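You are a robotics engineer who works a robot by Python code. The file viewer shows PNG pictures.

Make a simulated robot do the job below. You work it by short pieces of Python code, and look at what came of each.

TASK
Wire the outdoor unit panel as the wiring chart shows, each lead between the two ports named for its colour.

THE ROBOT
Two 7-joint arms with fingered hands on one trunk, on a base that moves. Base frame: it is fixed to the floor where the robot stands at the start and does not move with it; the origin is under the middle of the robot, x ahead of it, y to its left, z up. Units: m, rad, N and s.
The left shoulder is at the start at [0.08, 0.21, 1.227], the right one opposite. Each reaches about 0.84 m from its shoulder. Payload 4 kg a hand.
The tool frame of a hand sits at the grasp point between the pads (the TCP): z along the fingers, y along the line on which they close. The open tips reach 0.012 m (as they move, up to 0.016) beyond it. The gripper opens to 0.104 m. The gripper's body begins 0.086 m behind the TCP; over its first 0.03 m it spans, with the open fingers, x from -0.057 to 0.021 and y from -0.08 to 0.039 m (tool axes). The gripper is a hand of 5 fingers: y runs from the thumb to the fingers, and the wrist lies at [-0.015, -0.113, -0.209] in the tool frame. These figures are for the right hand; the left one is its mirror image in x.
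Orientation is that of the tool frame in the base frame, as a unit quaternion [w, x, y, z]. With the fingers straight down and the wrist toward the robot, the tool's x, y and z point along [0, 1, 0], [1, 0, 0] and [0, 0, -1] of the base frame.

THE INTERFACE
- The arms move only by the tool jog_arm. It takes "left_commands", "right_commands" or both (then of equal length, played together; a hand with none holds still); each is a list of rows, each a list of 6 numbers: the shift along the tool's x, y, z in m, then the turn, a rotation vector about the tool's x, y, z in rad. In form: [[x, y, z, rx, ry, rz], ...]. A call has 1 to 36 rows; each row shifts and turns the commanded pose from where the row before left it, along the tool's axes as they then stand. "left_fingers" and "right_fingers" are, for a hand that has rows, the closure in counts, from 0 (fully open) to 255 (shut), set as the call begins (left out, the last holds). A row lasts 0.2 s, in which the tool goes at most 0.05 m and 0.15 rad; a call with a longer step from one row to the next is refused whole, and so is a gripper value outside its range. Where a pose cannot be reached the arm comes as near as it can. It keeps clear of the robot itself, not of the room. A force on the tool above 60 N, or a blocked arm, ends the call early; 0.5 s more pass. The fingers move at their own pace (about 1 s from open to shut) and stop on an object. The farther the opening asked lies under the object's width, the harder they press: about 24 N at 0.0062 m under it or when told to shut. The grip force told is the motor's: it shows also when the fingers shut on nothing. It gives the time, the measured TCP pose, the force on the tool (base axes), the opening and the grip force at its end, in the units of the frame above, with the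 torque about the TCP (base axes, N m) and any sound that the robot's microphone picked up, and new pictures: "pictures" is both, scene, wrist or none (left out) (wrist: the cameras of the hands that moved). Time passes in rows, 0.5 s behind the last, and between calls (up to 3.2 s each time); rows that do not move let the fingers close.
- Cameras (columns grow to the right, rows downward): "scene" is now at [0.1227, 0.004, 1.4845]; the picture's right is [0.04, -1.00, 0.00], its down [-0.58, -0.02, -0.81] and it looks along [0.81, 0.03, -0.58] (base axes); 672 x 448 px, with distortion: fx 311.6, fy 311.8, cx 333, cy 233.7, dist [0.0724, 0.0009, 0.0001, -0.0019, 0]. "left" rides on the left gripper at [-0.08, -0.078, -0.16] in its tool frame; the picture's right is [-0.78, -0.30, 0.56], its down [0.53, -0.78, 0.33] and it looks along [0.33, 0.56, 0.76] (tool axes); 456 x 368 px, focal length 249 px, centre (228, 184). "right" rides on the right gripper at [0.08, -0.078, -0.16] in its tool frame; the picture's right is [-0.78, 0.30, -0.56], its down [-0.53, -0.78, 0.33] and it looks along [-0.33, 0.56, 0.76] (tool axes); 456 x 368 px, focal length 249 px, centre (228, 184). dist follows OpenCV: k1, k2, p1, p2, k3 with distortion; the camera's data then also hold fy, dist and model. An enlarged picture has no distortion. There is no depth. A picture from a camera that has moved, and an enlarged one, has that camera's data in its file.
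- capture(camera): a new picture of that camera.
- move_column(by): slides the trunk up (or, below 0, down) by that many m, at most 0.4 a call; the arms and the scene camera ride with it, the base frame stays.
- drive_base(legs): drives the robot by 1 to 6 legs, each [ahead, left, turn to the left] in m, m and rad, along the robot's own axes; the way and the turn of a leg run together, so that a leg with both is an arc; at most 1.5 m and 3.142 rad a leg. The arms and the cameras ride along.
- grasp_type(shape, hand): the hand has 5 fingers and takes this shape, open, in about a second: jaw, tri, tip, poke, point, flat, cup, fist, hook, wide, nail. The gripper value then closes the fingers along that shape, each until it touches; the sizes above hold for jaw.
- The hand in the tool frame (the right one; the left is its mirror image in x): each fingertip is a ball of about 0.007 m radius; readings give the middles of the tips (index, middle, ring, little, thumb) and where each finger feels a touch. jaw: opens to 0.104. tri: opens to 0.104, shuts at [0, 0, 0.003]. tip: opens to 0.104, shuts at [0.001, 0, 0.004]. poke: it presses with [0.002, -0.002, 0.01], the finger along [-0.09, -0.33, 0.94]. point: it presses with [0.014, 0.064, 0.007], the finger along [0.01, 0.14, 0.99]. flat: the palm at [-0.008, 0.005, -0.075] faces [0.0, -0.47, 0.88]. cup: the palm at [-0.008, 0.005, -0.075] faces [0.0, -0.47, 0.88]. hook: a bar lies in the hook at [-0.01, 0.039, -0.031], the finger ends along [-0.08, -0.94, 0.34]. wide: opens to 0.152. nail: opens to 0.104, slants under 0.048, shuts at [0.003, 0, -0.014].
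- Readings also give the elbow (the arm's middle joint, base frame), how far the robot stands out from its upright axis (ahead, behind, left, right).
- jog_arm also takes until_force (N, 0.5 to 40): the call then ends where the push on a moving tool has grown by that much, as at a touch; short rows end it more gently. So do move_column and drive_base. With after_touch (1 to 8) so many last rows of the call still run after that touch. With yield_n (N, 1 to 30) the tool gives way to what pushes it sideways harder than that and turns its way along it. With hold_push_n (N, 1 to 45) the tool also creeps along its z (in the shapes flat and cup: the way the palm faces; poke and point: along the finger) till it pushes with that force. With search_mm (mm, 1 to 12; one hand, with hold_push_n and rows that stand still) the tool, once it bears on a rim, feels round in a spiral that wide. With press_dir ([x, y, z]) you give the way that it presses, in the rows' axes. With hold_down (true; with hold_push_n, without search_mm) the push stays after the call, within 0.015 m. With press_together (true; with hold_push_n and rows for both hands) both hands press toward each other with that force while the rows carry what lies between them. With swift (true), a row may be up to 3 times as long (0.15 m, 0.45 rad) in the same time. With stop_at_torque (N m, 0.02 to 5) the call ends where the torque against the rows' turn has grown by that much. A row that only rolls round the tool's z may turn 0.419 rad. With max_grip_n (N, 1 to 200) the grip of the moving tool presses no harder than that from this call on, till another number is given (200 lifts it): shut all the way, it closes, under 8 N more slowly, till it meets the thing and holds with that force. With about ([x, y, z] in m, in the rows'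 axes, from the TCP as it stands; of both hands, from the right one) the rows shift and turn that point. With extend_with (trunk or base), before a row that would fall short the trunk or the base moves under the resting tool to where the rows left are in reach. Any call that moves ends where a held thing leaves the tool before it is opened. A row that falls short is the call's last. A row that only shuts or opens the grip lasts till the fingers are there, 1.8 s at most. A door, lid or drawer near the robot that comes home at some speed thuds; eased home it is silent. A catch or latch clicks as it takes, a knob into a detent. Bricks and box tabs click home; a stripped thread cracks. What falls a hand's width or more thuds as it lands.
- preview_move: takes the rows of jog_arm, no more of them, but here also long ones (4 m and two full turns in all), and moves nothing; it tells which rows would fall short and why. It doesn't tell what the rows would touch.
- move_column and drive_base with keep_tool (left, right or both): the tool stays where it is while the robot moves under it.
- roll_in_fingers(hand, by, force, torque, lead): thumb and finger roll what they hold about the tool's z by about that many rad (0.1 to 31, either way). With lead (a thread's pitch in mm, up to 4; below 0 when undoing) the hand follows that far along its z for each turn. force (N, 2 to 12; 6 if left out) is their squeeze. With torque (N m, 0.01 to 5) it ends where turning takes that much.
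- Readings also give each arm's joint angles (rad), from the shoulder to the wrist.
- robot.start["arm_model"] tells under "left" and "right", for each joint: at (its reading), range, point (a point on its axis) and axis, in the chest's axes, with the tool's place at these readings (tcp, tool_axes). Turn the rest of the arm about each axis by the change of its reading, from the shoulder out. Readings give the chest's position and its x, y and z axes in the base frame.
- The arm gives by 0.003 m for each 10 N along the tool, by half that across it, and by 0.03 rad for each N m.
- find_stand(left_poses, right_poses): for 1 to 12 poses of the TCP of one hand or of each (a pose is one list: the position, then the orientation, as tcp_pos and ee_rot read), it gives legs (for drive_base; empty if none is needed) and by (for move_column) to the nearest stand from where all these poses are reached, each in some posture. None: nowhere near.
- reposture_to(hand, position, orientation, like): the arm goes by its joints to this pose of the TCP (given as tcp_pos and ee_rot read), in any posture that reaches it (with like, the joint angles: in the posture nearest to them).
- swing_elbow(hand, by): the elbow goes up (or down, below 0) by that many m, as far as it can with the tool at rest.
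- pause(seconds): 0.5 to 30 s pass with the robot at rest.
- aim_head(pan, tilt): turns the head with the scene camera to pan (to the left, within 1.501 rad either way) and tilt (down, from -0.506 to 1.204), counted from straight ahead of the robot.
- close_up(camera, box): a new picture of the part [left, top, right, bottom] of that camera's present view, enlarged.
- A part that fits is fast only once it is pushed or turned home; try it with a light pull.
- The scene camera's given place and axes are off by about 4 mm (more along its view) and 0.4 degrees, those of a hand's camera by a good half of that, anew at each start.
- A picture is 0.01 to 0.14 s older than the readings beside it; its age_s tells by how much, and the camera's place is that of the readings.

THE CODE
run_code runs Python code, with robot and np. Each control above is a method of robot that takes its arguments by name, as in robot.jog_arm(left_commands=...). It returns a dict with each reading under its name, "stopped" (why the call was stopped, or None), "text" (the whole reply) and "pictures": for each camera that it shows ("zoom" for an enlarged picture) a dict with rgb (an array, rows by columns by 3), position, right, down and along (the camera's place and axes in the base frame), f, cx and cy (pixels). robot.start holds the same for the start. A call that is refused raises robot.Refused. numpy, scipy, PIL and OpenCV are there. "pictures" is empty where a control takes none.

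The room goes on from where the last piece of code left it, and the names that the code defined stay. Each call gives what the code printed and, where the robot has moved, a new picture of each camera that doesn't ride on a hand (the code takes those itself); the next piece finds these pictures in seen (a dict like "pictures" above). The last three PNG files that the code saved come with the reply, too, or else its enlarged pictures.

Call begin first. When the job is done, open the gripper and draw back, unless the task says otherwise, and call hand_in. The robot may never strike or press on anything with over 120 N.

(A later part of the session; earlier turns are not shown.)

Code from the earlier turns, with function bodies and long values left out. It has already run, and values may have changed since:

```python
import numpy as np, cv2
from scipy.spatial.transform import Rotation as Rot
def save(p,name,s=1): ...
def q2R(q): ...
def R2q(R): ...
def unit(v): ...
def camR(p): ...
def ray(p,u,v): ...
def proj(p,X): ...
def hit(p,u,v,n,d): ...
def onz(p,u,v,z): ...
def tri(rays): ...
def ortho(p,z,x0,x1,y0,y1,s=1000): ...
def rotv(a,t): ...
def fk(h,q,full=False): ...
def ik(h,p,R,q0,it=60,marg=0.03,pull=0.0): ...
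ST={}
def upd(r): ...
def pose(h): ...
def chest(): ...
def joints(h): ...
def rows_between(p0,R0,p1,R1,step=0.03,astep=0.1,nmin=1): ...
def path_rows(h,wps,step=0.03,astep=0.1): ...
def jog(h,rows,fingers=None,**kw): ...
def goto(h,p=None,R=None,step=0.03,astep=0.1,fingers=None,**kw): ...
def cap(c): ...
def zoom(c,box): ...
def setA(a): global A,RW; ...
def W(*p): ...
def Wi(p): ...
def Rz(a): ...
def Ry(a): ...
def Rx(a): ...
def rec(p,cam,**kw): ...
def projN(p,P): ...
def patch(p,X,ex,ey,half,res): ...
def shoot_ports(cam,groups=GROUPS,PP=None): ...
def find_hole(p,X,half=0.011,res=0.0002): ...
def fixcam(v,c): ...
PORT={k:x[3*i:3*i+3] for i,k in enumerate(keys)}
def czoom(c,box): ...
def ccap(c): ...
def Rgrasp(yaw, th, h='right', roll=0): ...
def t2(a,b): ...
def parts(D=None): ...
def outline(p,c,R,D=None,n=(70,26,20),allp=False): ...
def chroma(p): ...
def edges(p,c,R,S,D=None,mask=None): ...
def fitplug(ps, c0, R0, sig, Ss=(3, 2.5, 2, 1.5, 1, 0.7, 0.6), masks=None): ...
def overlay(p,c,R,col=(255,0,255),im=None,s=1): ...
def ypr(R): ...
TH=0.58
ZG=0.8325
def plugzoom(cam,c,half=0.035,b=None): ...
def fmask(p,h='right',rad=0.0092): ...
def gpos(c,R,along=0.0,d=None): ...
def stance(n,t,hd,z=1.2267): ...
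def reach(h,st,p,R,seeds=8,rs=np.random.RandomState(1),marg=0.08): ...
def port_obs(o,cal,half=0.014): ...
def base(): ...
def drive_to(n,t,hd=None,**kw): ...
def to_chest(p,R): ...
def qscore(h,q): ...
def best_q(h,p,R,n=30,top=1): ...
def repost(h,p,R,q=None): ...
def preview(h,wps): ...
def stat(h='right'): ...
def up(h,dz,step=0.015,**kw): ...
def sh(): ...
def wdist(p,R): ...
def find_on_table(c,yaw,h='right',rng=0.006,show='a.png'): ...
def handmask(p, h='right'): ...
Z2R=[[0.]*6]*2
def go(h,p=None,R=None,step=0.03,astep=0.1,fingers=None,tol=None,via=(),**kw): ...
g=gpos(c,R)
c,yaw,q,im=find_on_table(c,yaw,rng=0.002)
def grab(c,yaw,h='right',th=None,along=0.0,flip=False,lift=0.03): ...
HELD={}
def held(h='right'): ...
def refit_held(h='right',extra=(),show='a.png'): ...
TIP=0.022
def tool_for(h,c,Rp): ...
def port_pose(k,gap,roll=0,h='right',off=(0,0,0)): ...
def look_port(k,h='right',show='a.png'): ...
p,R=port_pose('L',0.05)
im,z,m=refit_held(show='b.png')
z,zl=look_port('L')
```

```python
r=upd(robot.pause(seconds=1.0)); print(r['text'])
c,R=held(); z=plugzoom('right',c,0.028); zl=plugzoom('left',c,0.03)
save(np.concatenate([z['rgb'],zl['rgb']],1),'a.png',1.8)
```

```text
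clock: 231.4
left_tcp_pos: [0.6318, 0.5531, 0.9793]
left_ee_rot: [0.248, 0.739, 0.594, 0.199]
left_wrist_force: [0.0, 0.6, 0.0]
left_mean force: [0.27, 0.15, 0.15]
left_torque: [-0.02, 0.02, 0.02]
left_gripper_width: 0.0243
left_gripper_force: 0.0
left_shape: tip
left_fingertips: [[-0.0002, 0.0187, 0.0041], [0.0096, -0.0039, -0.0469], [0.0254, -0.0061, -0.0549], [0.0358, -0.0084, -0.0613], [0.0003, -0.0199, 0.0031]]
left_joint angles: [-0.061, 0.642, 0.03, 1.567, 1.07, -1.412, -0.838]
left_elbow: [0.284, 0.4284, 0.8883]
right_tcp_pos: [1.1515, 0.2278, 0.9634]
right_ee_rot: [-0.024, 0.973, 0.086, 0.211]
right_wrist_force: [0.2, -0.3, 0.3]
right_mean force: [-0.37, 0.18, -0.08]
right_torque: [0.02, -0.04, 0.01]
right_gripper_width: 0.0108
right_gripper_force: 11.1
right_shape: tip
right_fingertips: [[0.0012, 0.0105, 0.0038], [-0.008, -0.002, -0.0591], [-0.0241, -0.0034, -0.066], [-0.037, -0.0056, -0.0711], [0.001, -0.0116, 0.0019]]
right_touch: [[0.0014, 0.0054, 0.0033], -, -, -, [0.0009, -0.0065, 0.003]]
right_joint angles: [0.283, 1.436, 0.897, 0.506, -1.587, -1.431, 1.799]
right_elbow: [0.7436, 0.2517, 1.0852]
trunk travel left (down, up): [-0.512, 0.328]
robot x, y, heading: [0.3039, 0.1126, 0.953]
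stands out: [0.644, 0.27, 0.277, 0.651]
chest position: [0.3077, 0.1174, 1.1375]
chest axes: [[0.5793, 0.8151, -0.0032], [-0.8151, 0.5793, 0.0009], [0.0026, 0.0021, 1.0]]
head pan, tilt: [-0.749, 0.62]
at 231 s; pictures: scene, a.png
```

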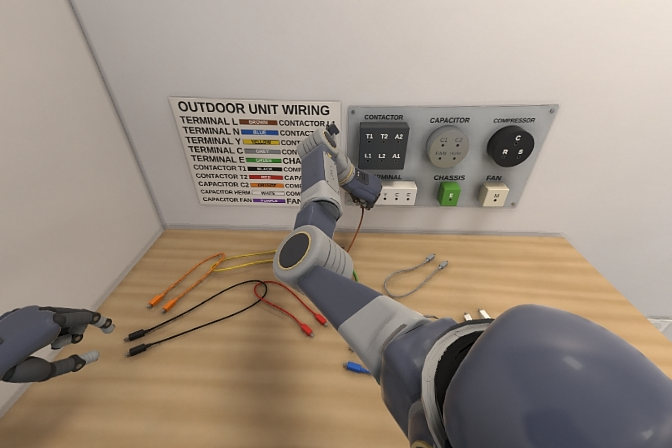

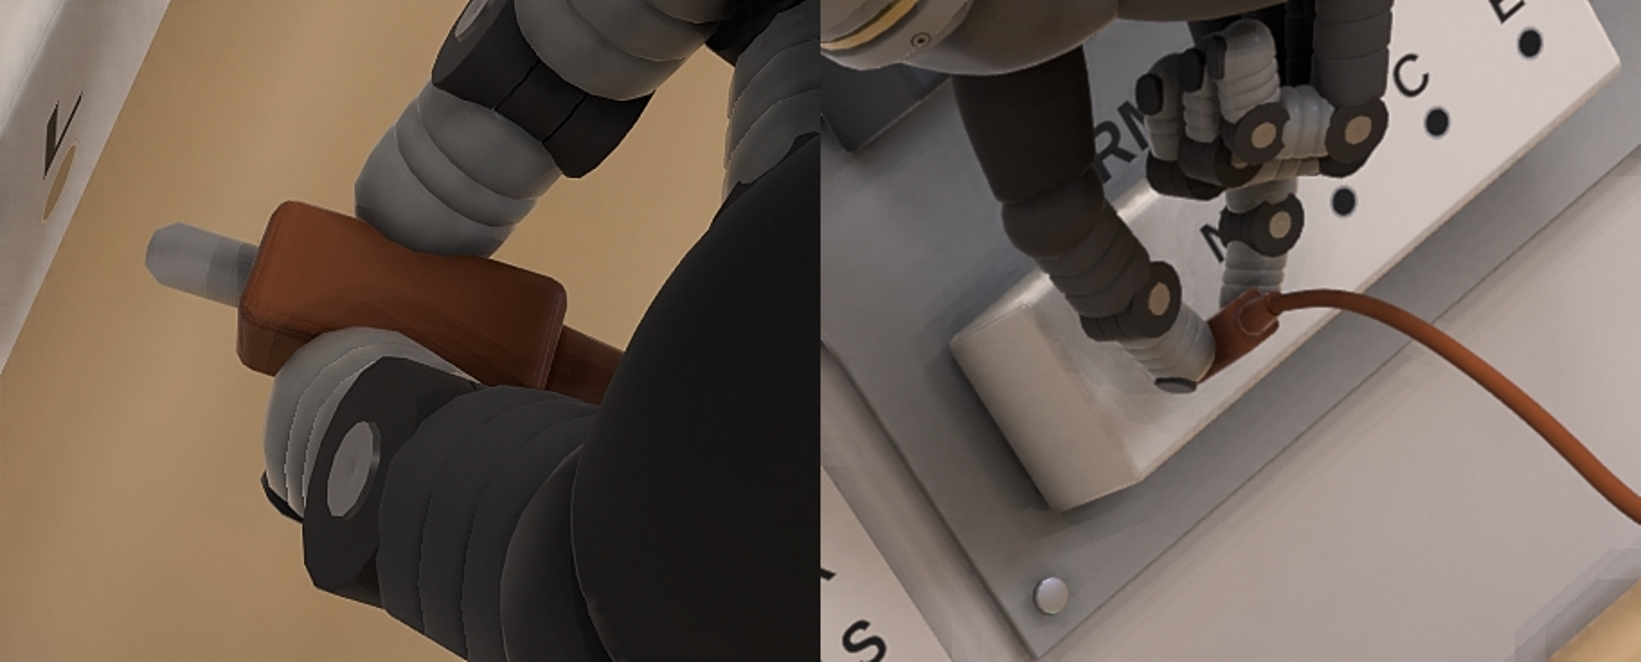

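```python
tp,tR=pose('right'); m=fmask(z,'right',0.0078)|handmask(z); ml=fmask(zl,'right',0.0085)
cl=np.array([0.0005,-0.0005,0.0045]); Rl=Rgrasp(0,TH).T@RW
outs=[]
for sig in ([.003,.0005,.001,.1,.03,.2],[.003,.0005,.002,.1,.2,.03],[.003,.0007,.002,.15,.15,.15]):
    c,R,q=fitplug([z,zl],tp+tR@cl,tR@Rl,sig,Ss=(2,1.5,1.2,0.7,0.5),masks=[m,ml])
    print(tR.T@(c-tp),ypr(R),q,(Wi(c+R[:,0]*TIP)-Wi(PORT['L']))*1000); outs.append(np.concatenate([overlay(z,c,R),overlay(zl,c,R)],0))
save(np.concatenate(outs,1),'a.png',1.3)
```

```text
[0.0004 0.0002 0.005 ] [ 0.007  -0.1156 -0.0064] 0.3835616438356164 [-10.1435  -0.5342  -3.6539]
[ 0.0007 -0.0002  0.0043] [ 0.0158 -0.091   0.0111] 0.3673469387755102 [-10.1191   0.0107  -2.2999]
[ 0.0006 -0.0002  0.0043] [ 0.0166 -0.0909  0.0229] 0.3767123287671233 [-10.1382  -0.0035  -2.358 ]
at 231 s; pictures: a.png
```

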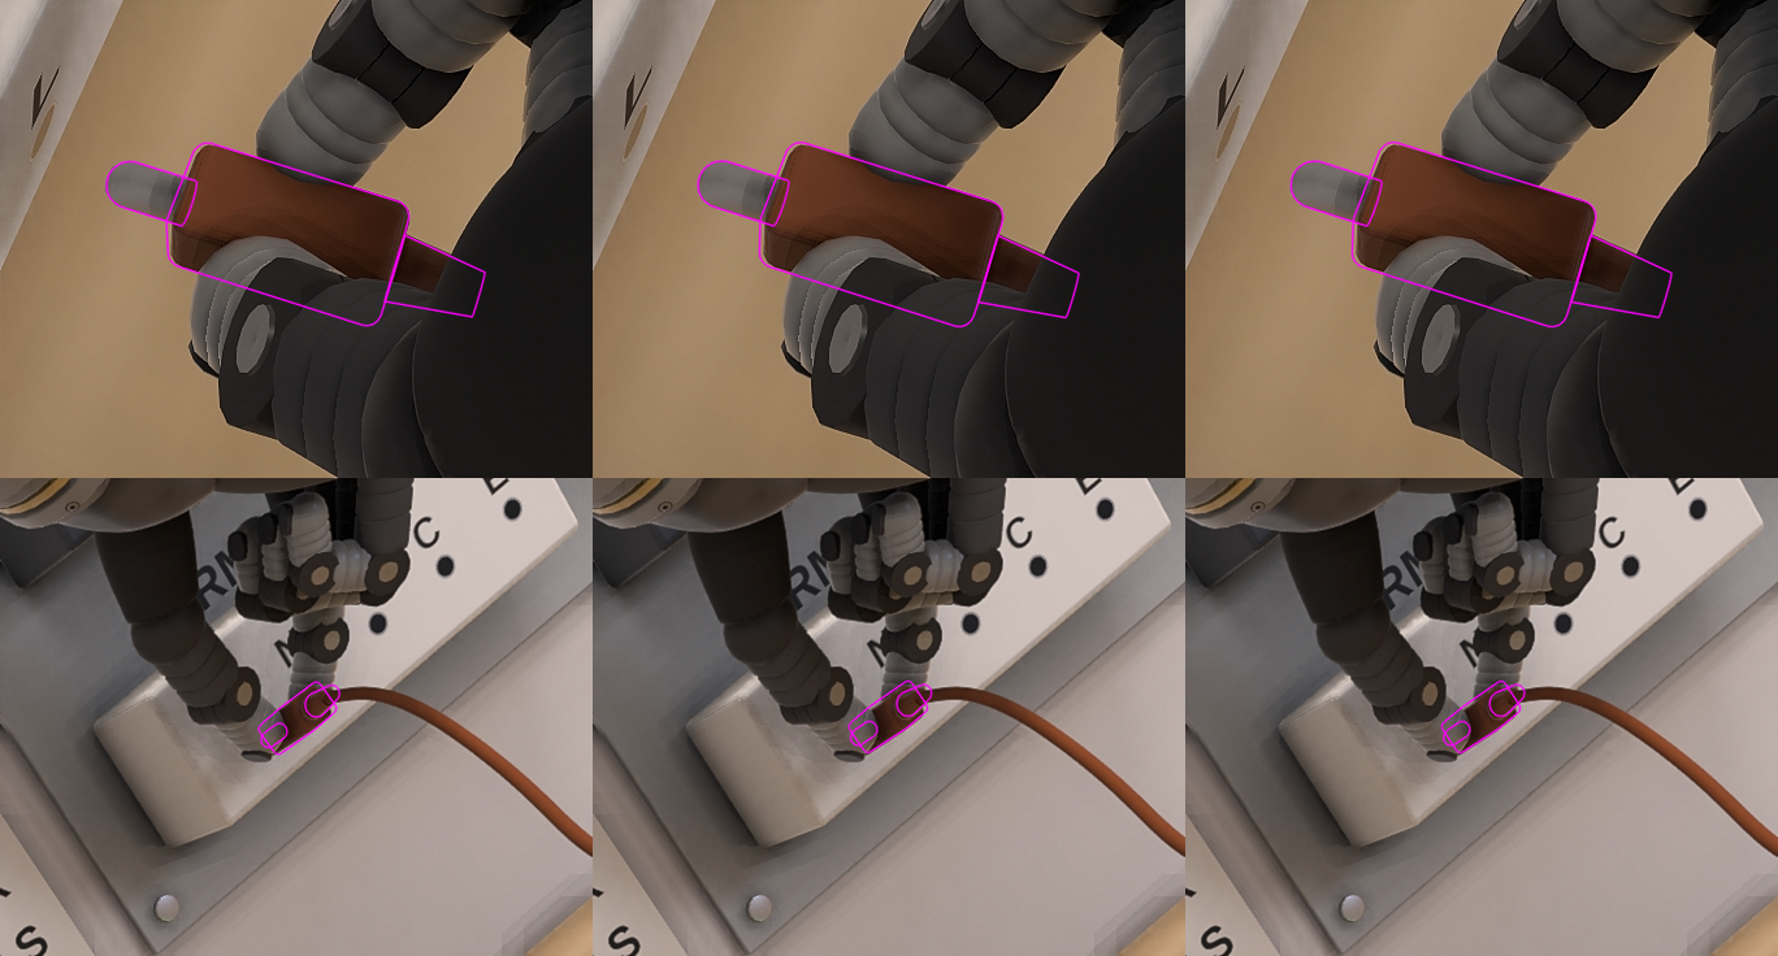

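```python
HELD['right']=(tR.T@(c-tp),tR.T@R)
go('right',*port_pose('L',0.004),step=0.005,tol=0.001)
look_port('L',show='b.png')
def feed(dist,f,h='right',step=0.0005):
    p,R=pose(h); r=jog(h,rows_between(p,R,p+W(dist,0,0),R,step),until_force=f); return r
r=feed(0.016,3.0); print(r['text'][-200:]); print('F',Wi(r['right_wrist_force']))
look_port('L'); stat()
```

```text
tip-port (mm) [-4.417   0.8227  0.602 ] ypr [ 0.0015 -0.0026 -0.0014]
STOPPED: stopped in row 19 (right hand): the force on the tool changed by as much as was asked; the commanded pose now lies on the row's line, as far along as the tool got
 1.0]]
head pan, tilt: [-0.749, 0.62]
stopped in row 19 (right hand): the force on the tool changed by as much as was asked; the commanded pose now lies on the row's line, as far along as the tool got
F [-0.5894 -1.0113  0.1   ]
tip-port (mm) [2.8109 0.2829 2.9036] ypr [-0.0005 -0.0025 -0.0009]
tcp [1.1862 0.02   0.9665] q [ 0.27  1.41  0.86  0.52 -1.59 -1.38  1.88] elbow [0.775 0.119 1.077] w 0.0077 F 23.8 t 237.3
at 237 s; pictures: scene, b.png, a.png
```

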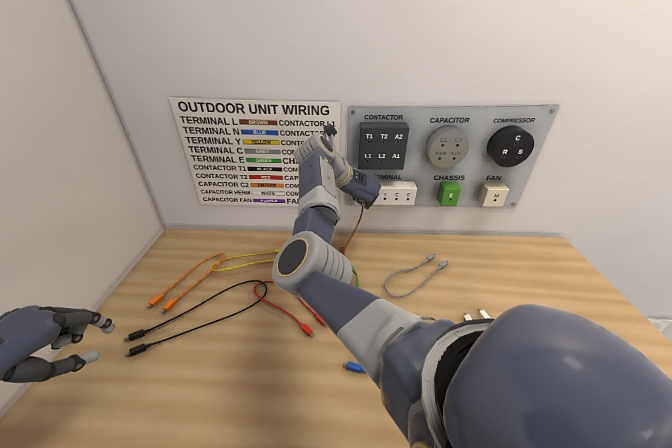

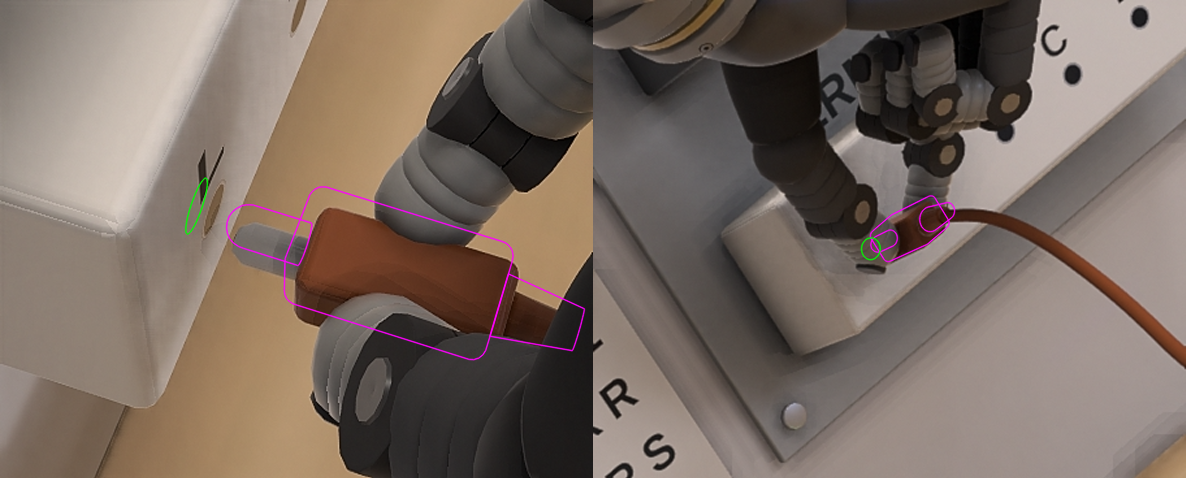

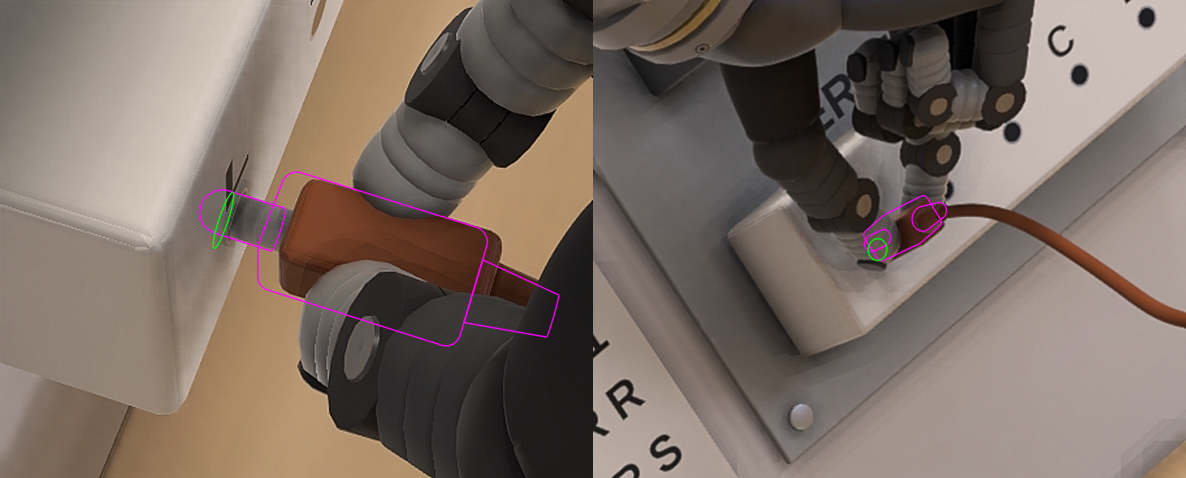

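```python
def push(f,n=10,h='right',**kw):
    p0,R=pose(h); r=jog(h,[[0.]*6]*n,hold_push_n=f,press_dir=[float(x) for x in R.T@W(1,0,0)],**kw)
    print('moved',(Wi(pose(h)[0])-Wi(p0))*1000,'F',Wi(r[h+'_wrist_force']),Wi(r.get(h+'_mean force',[0,0,0])),'w',r[h+'_gripper_width'],r[h+'_gripper_force'])
    extra=[l for l in r['text'].split('\n') if not l.startswith(('left','right_','clock','trunk','robot x','stands','chest','head','right joints'))]
    print(extra); return r
r=push(10,10)
look_port('L'); stat(); print(ST['right_fingertips'],ST['right_touch'])
```

```text
moved [ 2.8454 -1.1243  0.9   ] F [-9.899  -2.4781  1.5   ] [-6.0071 -1.749   1.01  ] w 0.0081 24.3
[]
tip-port (mm) [ 5.6404 -0.9075  3.6929] ypr [-0.003  -0.007  -0.0019]
tcp [1.189  0.0189 0.9674] q [ 0.3   1.43  0.86  0.45 -1.6  -1.38  1.91] elbow [0.781 0.108 1.083] w 0.0081 F 24.3 t 239.6
[[0.0009, 0.0095, 0.0042], [-0.0075, -0.0029, -0.0589], [-0.0241, -0.0034, -0.066], [-0.037, -0.0056, -0.0711], [-0.001, -0.0099, 0.0014]] [[0.0006, 0.0063, 0.0042], None, None, None, [-0.0011, -0.0055, 0.0024]]
at 240 s; pictures: scene, a.png
```

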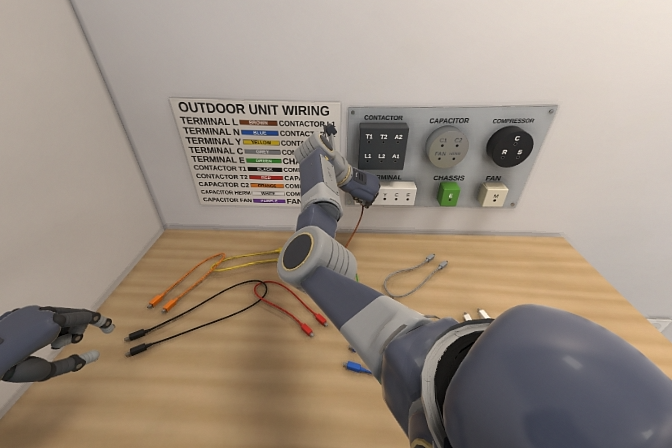

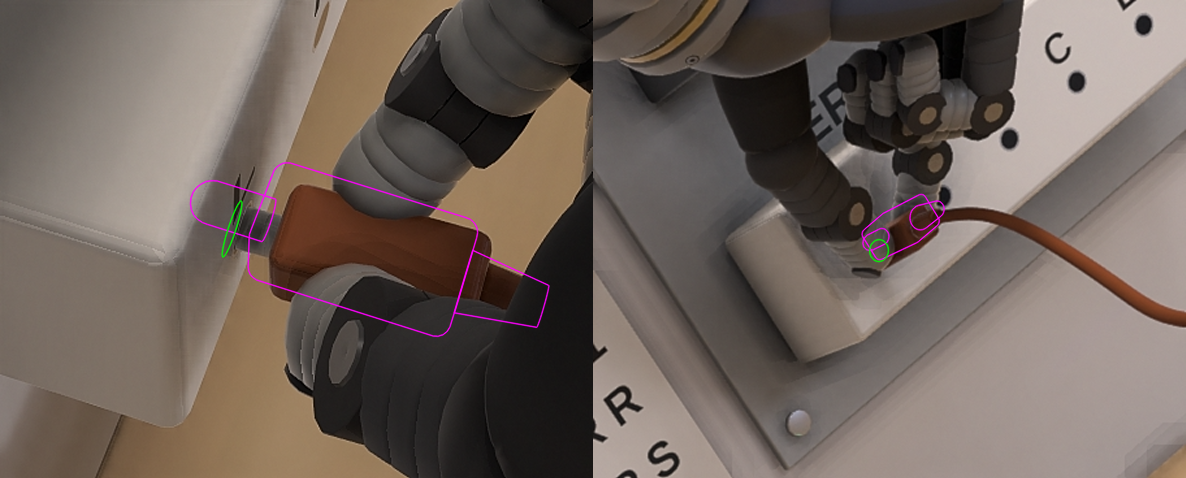

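```python
r=push(15,12)
z,zl=look_port('L'); stat(); print(ST['right_fingertips'],ST['right_touch'])
```

```text
moved [ 2.5396  0.557  -0.2   ] F [-14.5501  -2.3483   1.3   ] [-12.6555  -2.5487   1.21  ] w 0.0081 23.3
[]
tip-port (mm) [ 8.1636 -0.4167  3.3825] ypr [-0.0055 -0.0115 -0.0029]
tcp [1.1916 0.0195 0.9672] q [ 0.32  1.45  0.85  0.39 -1.6  -1.39  1.94] elbow [0.787 0.108 1.088] w 0.0081 F 23.3 t 242.2
[[0.0009, 0.0095, 0.0042], [-0.0085, -0.0014, -0.0591], [-0.0241, -0.0034, -0.066], [-0.037, -0.0056, -0.0711], [-0.001, -0.0099, 0.0014]] [[0.0015, 0.0067, 0.004], None, None, None, [-0.0006, -0.0054, 0.0019]]
at 242 s; pictures: scene, a.png
```

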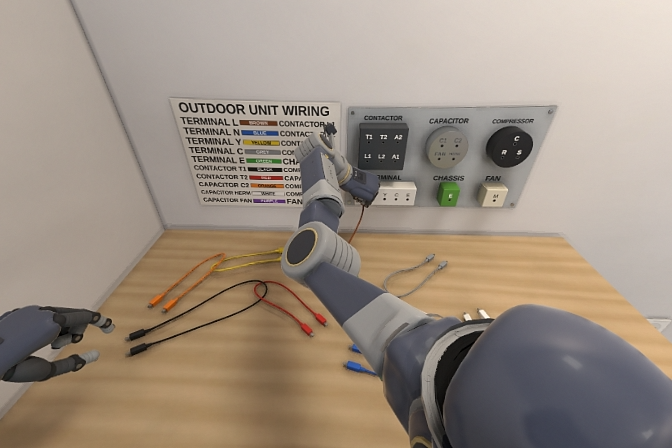

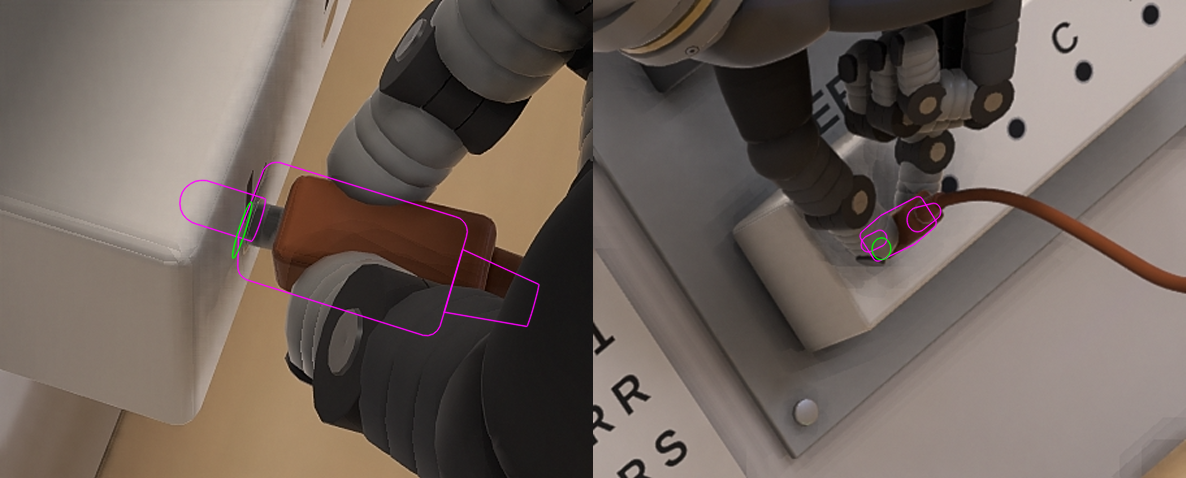

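```python
r=push(2,8)
def fit2(c0,R0,sig=(.003,.001,.002,.15,.2,.1),h='right',dps=(0,),show='a.png',Ss=(2.5,2,1.5,1.2,0.7,0.5),k=None):
    z=plugzoom(h,c0,0.028); zl=plugzoom('left',c0,0.03); tp,tR=pose(h)
    m=fmask(z,h,0.0078)|handmask(z); ml=fmask(zl,h,0.0085); best=None
    for dp in dps:
        f=fitplug([z,zl],c0,R0@Ry(dp),sig,Ss=Ss,masks=[m,ml])
        if best is None or f[2]>best[2]+0.015: best=f
    c,R,q=best; HELD[h]=(tR.T@(c-tp),tR.T@R)
    print('held',HELD[h][0]*1000,'ypr',ypr(R),'q',round(q,2),'w',ST[h+'_gripper_width'],ST[h+'_gripper_force'])
    if k: print('tip-port',(Wi(c+R[:,0]*TIP)-Wi(PORT[k]))*1000,'centre-axis',(Wi(c)-Wi(PORT[k]))[1:]*1000,'pinch-axis',(Wi(tp+tR@[0,0,0.003])-Wi(PORT[k]))*1000)
    if show: save(np.concatenate([overlay(z,c,R,s=1.5),overlay(zl,c,R,s=1.5)],1),show)
    return c,R
c,R=held(); c,R=fit2(c+W(-0.004,0,0),R,dps=(0.1,0.2,0.3),k='L')
```

```text
moved [-2.6307  1.1871 -1.    ] F [-3.7739 -0.6386  0.8   ] [-6.452  -1.3433  0.64  ] w 0.0081 24.1
[]
held [-1.8429  0.99    6.338 ] ypr [-0.0432 -0.0635  0.039 ] q 0.36 w 0.0081 24.1
tip-port [ 4.3321 -1.2215 -1.7075] centre-axis [-0.2743 -0.3107] pinch-axis [-17.6373   0.7679   3.4881]
at 244 s; pictures: scene, a.png
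```

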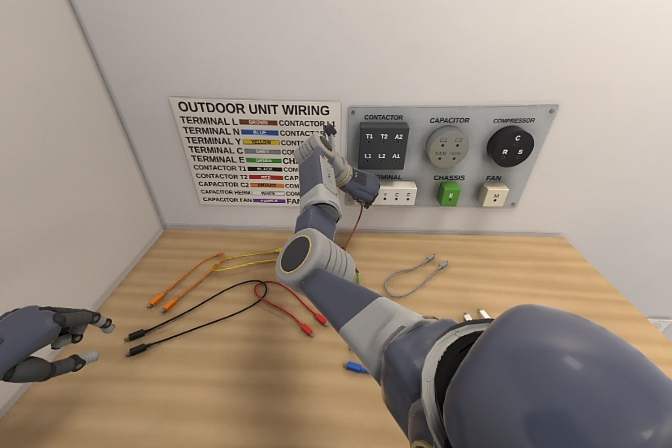

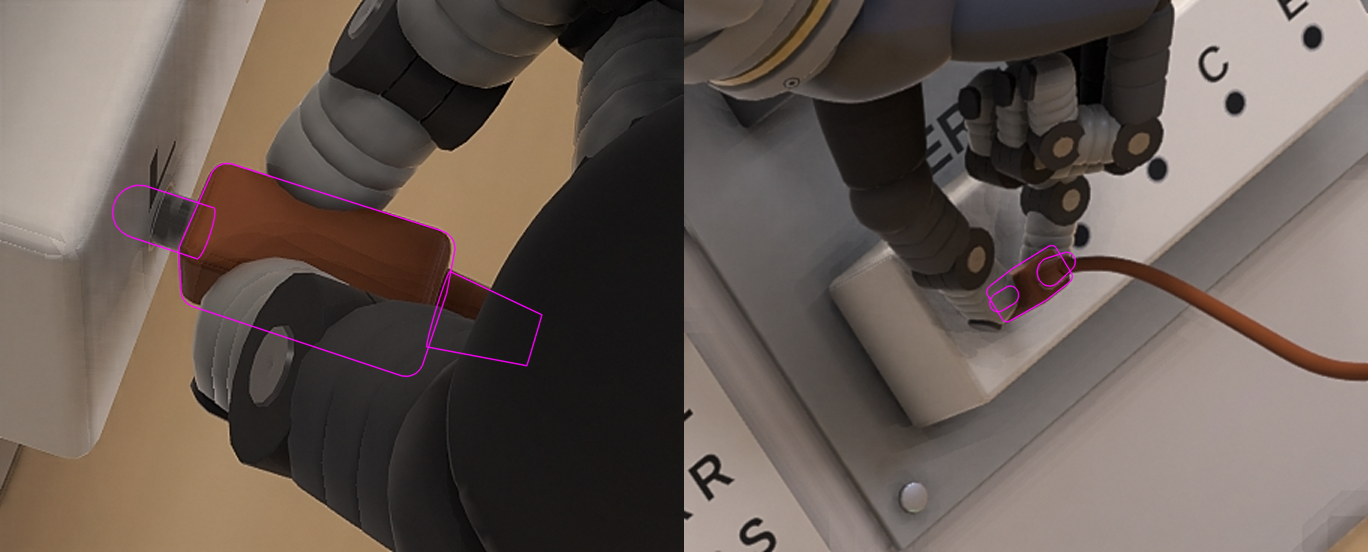

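```python
def wig(f,pts,h='right',hold=3,**kw):
    p0,R=pose(h); rows=[]; last=np.zeros(3)
    for t_,z_ in pts:
        v=W(0,t_,z_)*0.001; rows.append([float(x) for x in R.T@(v-last)]+[0.,0.,0.]); last=v
    r=jog(h,rows+[[0.]*6]*hold,hold_push_n=f,press_dir=[float(x) for x in R.T@W(1,0,0)],**kw)
    print('moved',(Wi(pose(h)[0])-Wi(p0))*1000,'F',Wi(r[h+'_wrist_force']),Wi(r.get(h+'_mean force',[0,0,0])),'w',r[h+'_gripper_width'],r[h+'_gripper_force'])
    extra=[l for l in r['text'].split('\n') if not l.startswith(('left','right_','clock','trunk','robot x','stands','chest','head','right joints'))]
    if extra: print(extra)
    return r
wig(9,[(0,-0.5),(0,-1),(-0.3,-1.5),(-0.5,-2),(-0.5,-2),(-0.5,-2)],hold=6)
c,R=fit2(*held(),dps=(0,-0.1),k='L')
```

```text
moved [ 1.5472  0.1267 -1.8   ] F [-8.3716 -0.2137  1.6   ] [-8.6157 -0.383   1.5   ] w 0.0081 24.0
held [-3.1501  0.9966  5.1603] ypr [-0.0534 -0.0335  0.0397] q 0.38 w 0.0081 24.0
tip-port [ 4.18   -1.2866 -2.4733] centre-axis [-0.1134 -1.7362] pinch-axis [-16.09     0.8931   1.6882]
at 247 s; pictures: scene, a.png
```

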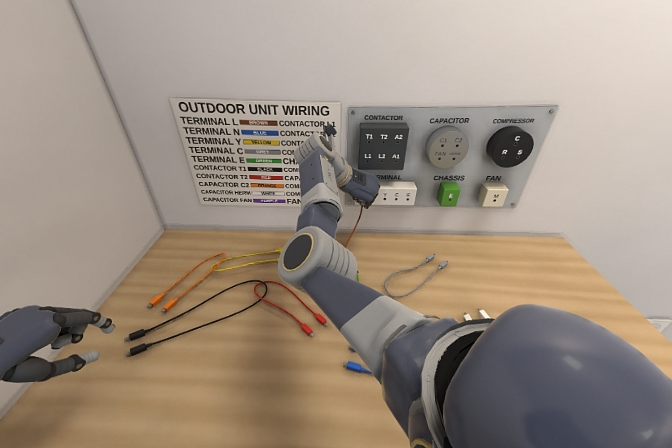

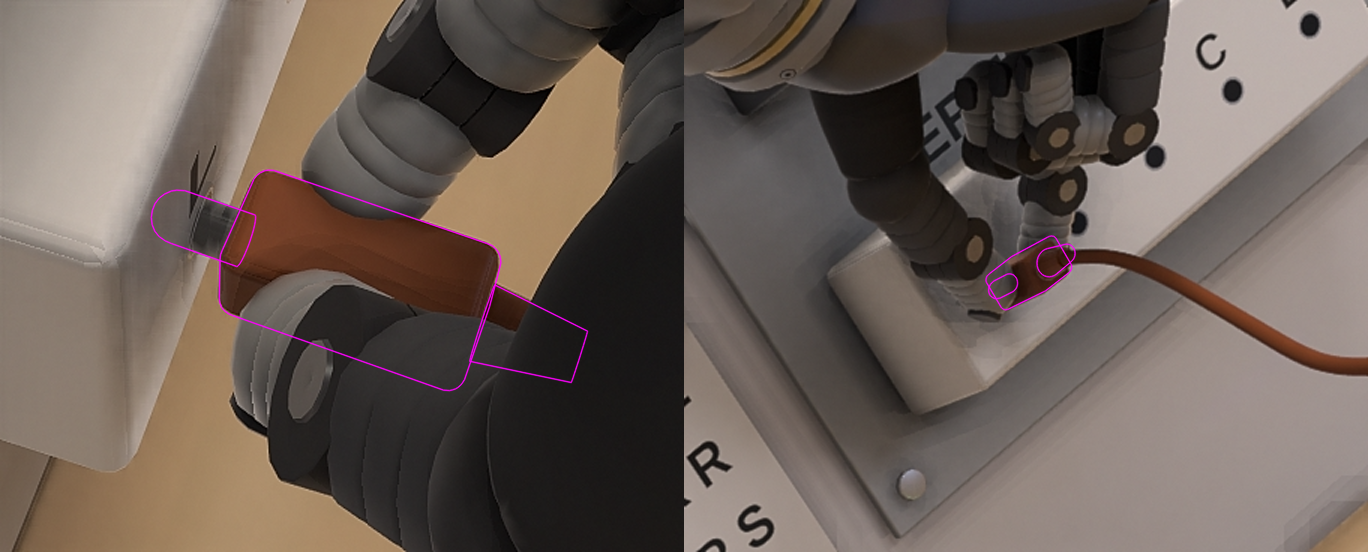

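```python
pts=[(1.5*np.sin(a),-0.5+1.5*(np.cos(a)-0.0)) for a in np.linspace(0,4*np.pi,25)]+[(0,0)]
wig(7,pts,hold=3)
c,R=fit2(*held(),dps=(0,),k='L')
zz=plugzoom('right',PORT['L'],0.012); save(zz,'b.png',1.5)
```

```text
moved [ 0.5999 -0.6166  1.6   ] F [-7.2358 -0.1142  1.3   ] [-6.4725 -0.4453  1.68  ] w 0.008 24.5
held [-2.9046  1.1709  6.8487] ypr [-0.0861 -0.1327 -0.0269] q 0.29 w 0.008 24.5
tip-port [ 5.5952 -2.8196 -4.3899] centre-axis [-0.9434 -1.4785] pinch-axis [-15.4902   0.2765   3.2882]
at 253 s; pictures: scene, a.png, b.png
```

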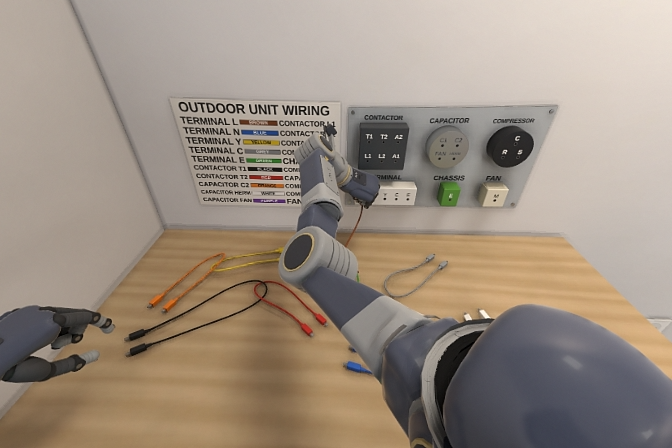

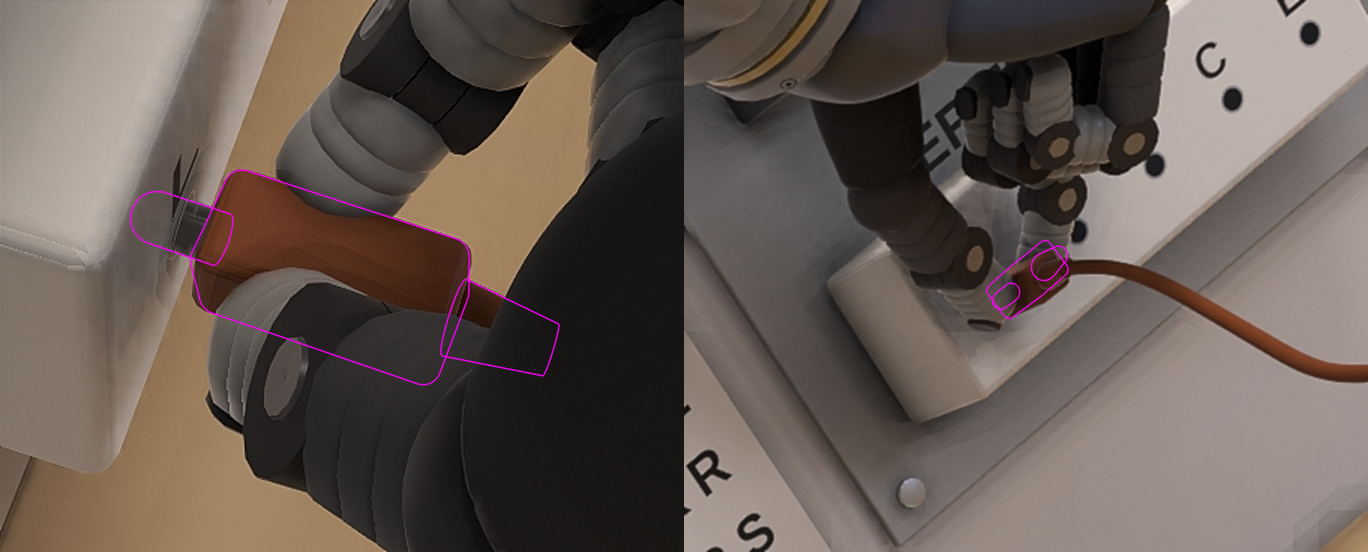

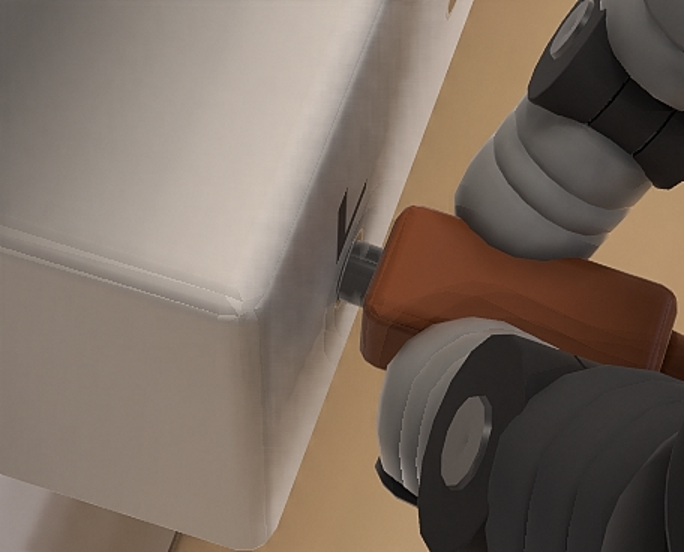

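```python
def stepn(v,h='right'):
    p,R=pose(h); r=jog(h,[[float(x) for x in R.T@W(v)]+[0.,0.,0.]]+[[0.]*6]*4)
    print('tcp-port',((Wi(pose(h)[0])-Wi(PORT['L']))*1000).round(1),'F',Wi(r[h+'_mean force']).round(2),r[h+'_gripper_force'],[l for l in r['text'].split('\n') if 'sound' in l or 'hear' in l])
ims=[]
for i in range(5):
    stepn((-0.001,0,0)); ims.append(plugzoom('right',PORT['L'],0.012)['rgb'][100:300,150:400])
save(np.concatenate(ims,1),'a.png',1.4)
```

```text
tcp-port [-17.2   0.6   5.5] F [-5.6  -0.97  1.61] 23.6 []
tcp-port [-17.8  -0.    5.4] F [-3.23 -1.11  0.46] 24.0 []
tcp-port [-17.5  -0.6   4.7] F [-1.59 -0.51  1.02] 11.7 []
tcp-port [-17.7  -0.8   4.2] F [ 0.44 -0.97  0.53] 10.8 []
tcp-port [-19.1   0.    3.6] F [ 2.1  -0.28  0.76] 22.1 []
at 259 s; pictures: scene, a.png
```

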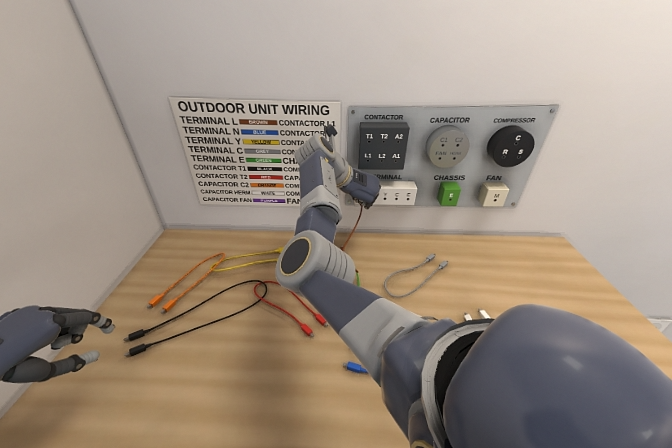

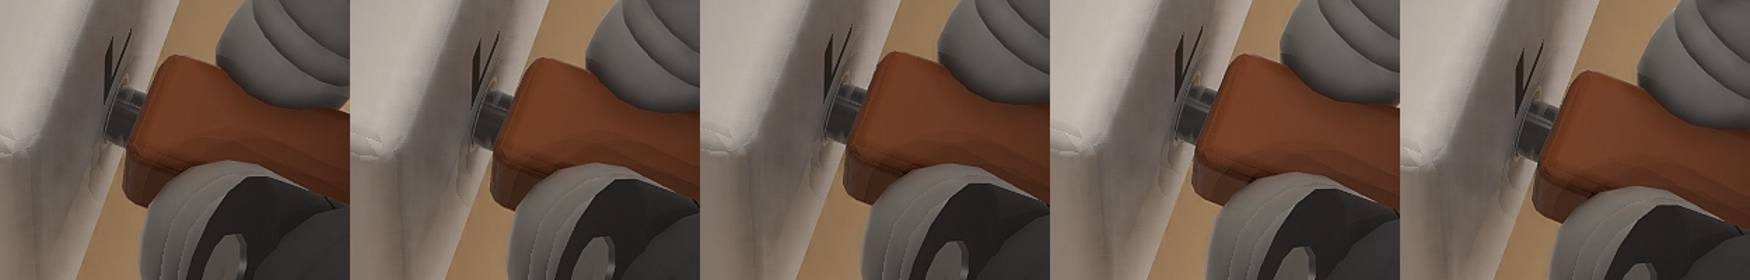

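```python
stepn((0.001,0,0))
jog('right',[[0.]*6]*3,fingers=200)
a=plugzoom('right',PORT['L']+W(-0.012,0,0),0.025)
p,R=pose('right')
go('right',p+W(-0.01,0.008,0.025),step=0.006)
b=plugzoom('right',PORT['L']+W(-0.012,0,0),0.025); bl=plugzoom('left',PORT['L']+W(-0.012,0,0),0.03)
c,R,q=fitplug([b,bl],PORT['L']+W(-0.016,0,0),RW,[.003,.002,.002,.2,.2,.2],masks=[fmask(b)|handmask(b),None],Ss=(2.5,2,1.5,1.2,0.7,0.5)); print((Wi(c)-Wi(PORT['L']))*1000,ypr(R),q)
save(np.concatenate([a['rgb'],overlay(b,c,R),bl['rgb']],1),'a.png',1.35)
```

```text
tcp-port [-18.    0.6   4.8] F [-0.08 -1.84  0.74] 21.7 []
[-15.835    1.0552  -0.756 ] [-0.0629  0.0105 -0.082 ] 0.6197183098591549
at 264 s; pictures: scene, a.png
```

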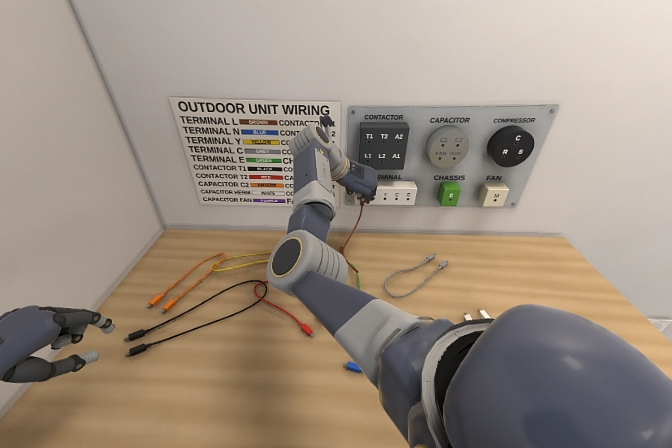

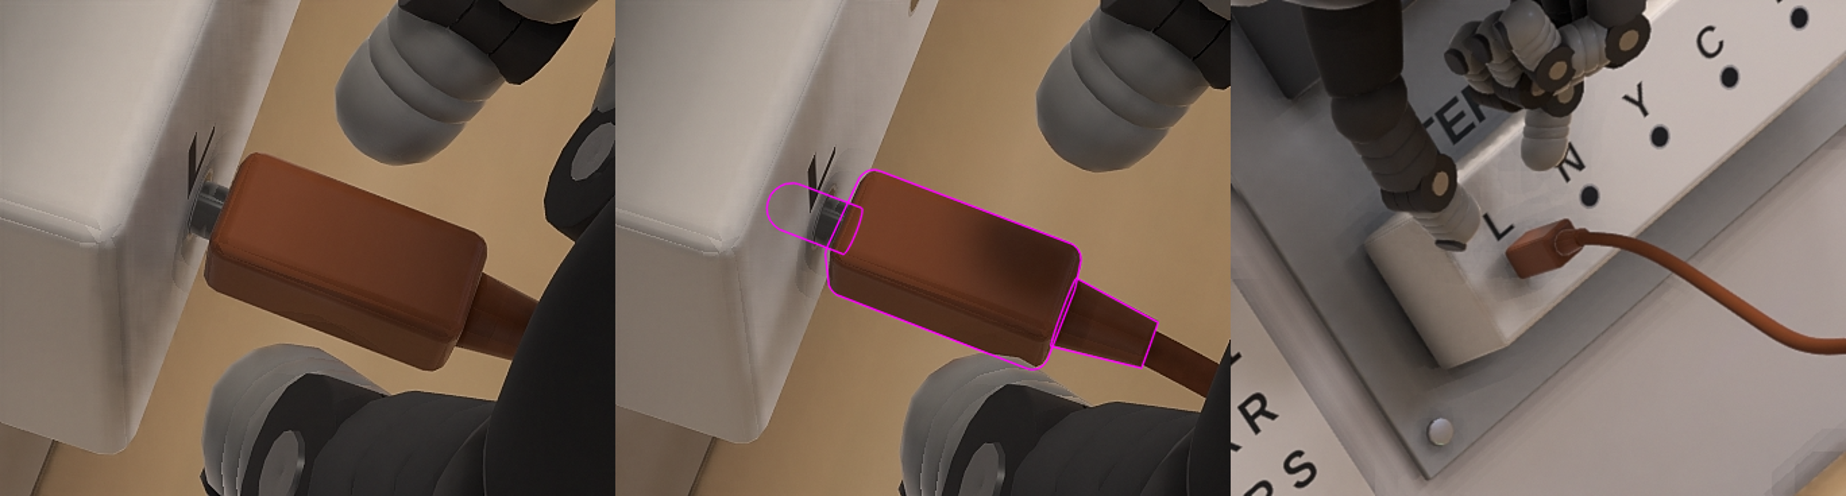

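```python
Rg=Rgrasp(-0.03,TH+0.05); cp=c.copy()
g=cp+R[:,0]*(-0.005)-Rg@[0.0005,-0.001,0.003]
go('right',g+[0,0,0.012],Rg,step=0.006,tol=0.001); go('right',g,Rg,step=0.004,tol=0.001)
jog('right',[[0.]*6]*3,fingers=255,max_grip_n=200)
tp,tR=pose('right'); HELD['right']=(tR.T@(cp-tp),tR.T@R); print(HELD['right'][0]); stepn((0,0,0))
a=plugzoom('right',PORT['L']+W(-0.012,0,0),0.025)
wig(12,[(0,0)]*8,hold=2)
b=plugzoom('right',PORT['L']+W(-0.012,0,0),0.025)
save(np.concatenate([a['rgb'],b['rgb']],1),'a.png',1.35)
```

```text
[ 0.0057 -0.0008  0.0069]
tcp-port [-24.6   0.6   1.4] F [-0.67 -1.19  0.46] 24.2 []
moved [ 5.2866 -0.5495  0.1   ] F [-9.5776 -1.8248  0.5   ] [-8.1245 -1.488   0.49  ] w 0.0056 23.6
['heard: snap']
at 272 s; pictures: scene, a.png
```

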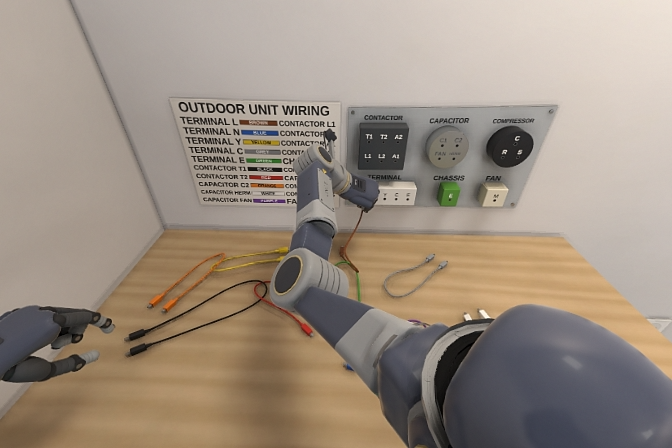

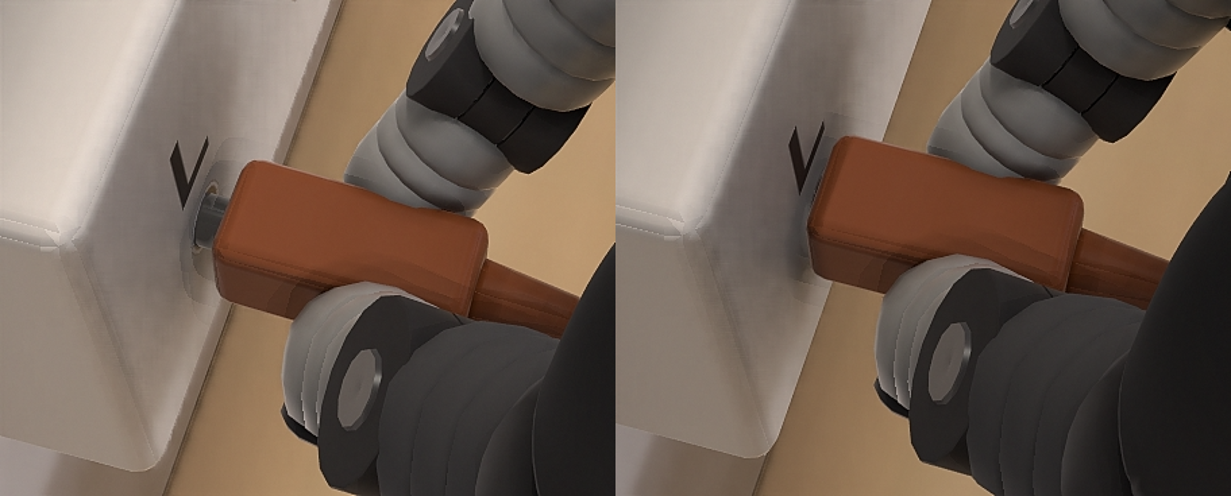

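```python
def relax_pull(k,h='right',f=3.0):
    p,R=pose(h)
    r=jog(h,[[0.]*6]*10,hold_push_n=f,press_dir=[float(x) for x in R.T@W(-1,0,0)])
    print('pull',Wi(r[h+'_wrist_force']).round(1),'moved',((Wi(pose(h)[0])-Wi(p))*1000).round(1),[l for l in r['text'].split('\n') if 'heard' in l])
for i in range(3): stepn((-0.002,0,0))
a=plugzoom('right',PORT['L']+W(-0.012,0,0),0.025)
stepn((0.0012,0,0))
jog('right',[[0.]*6]*3,fingers=200)
p,R=pose('right')
go('right',p+W(-0.05,0.01,0.06),step=0.01,via=[(p+W(-0.006,0,0.02),None)])
b=plugzoom('right',PORT['L']+W(-0.012,0,0),0.025)
save(np.concatenate([a['rgb'],b['rgb']],1),'a.png',1.35); save(cap('left'),'b.png',2)
```

```text
tcp-port [-19.7  -0.4   0.8] F [-6.27 -1.99 -0.01] 23.8 []
tcp-port [-19.9   2.    1.8] F [-3.16 -1.24 -0.06] 23.5 []
tcp-port [-20.5   1.9   1.7] F [-0.48 -0.82 -0.16] 24.0 []
tcp-port [-20.2   1.9   1.6] F [-1.28 -0.82  0.2 ] 24.1 []
at 281 s; pictures: scene, a.png, b.png
```

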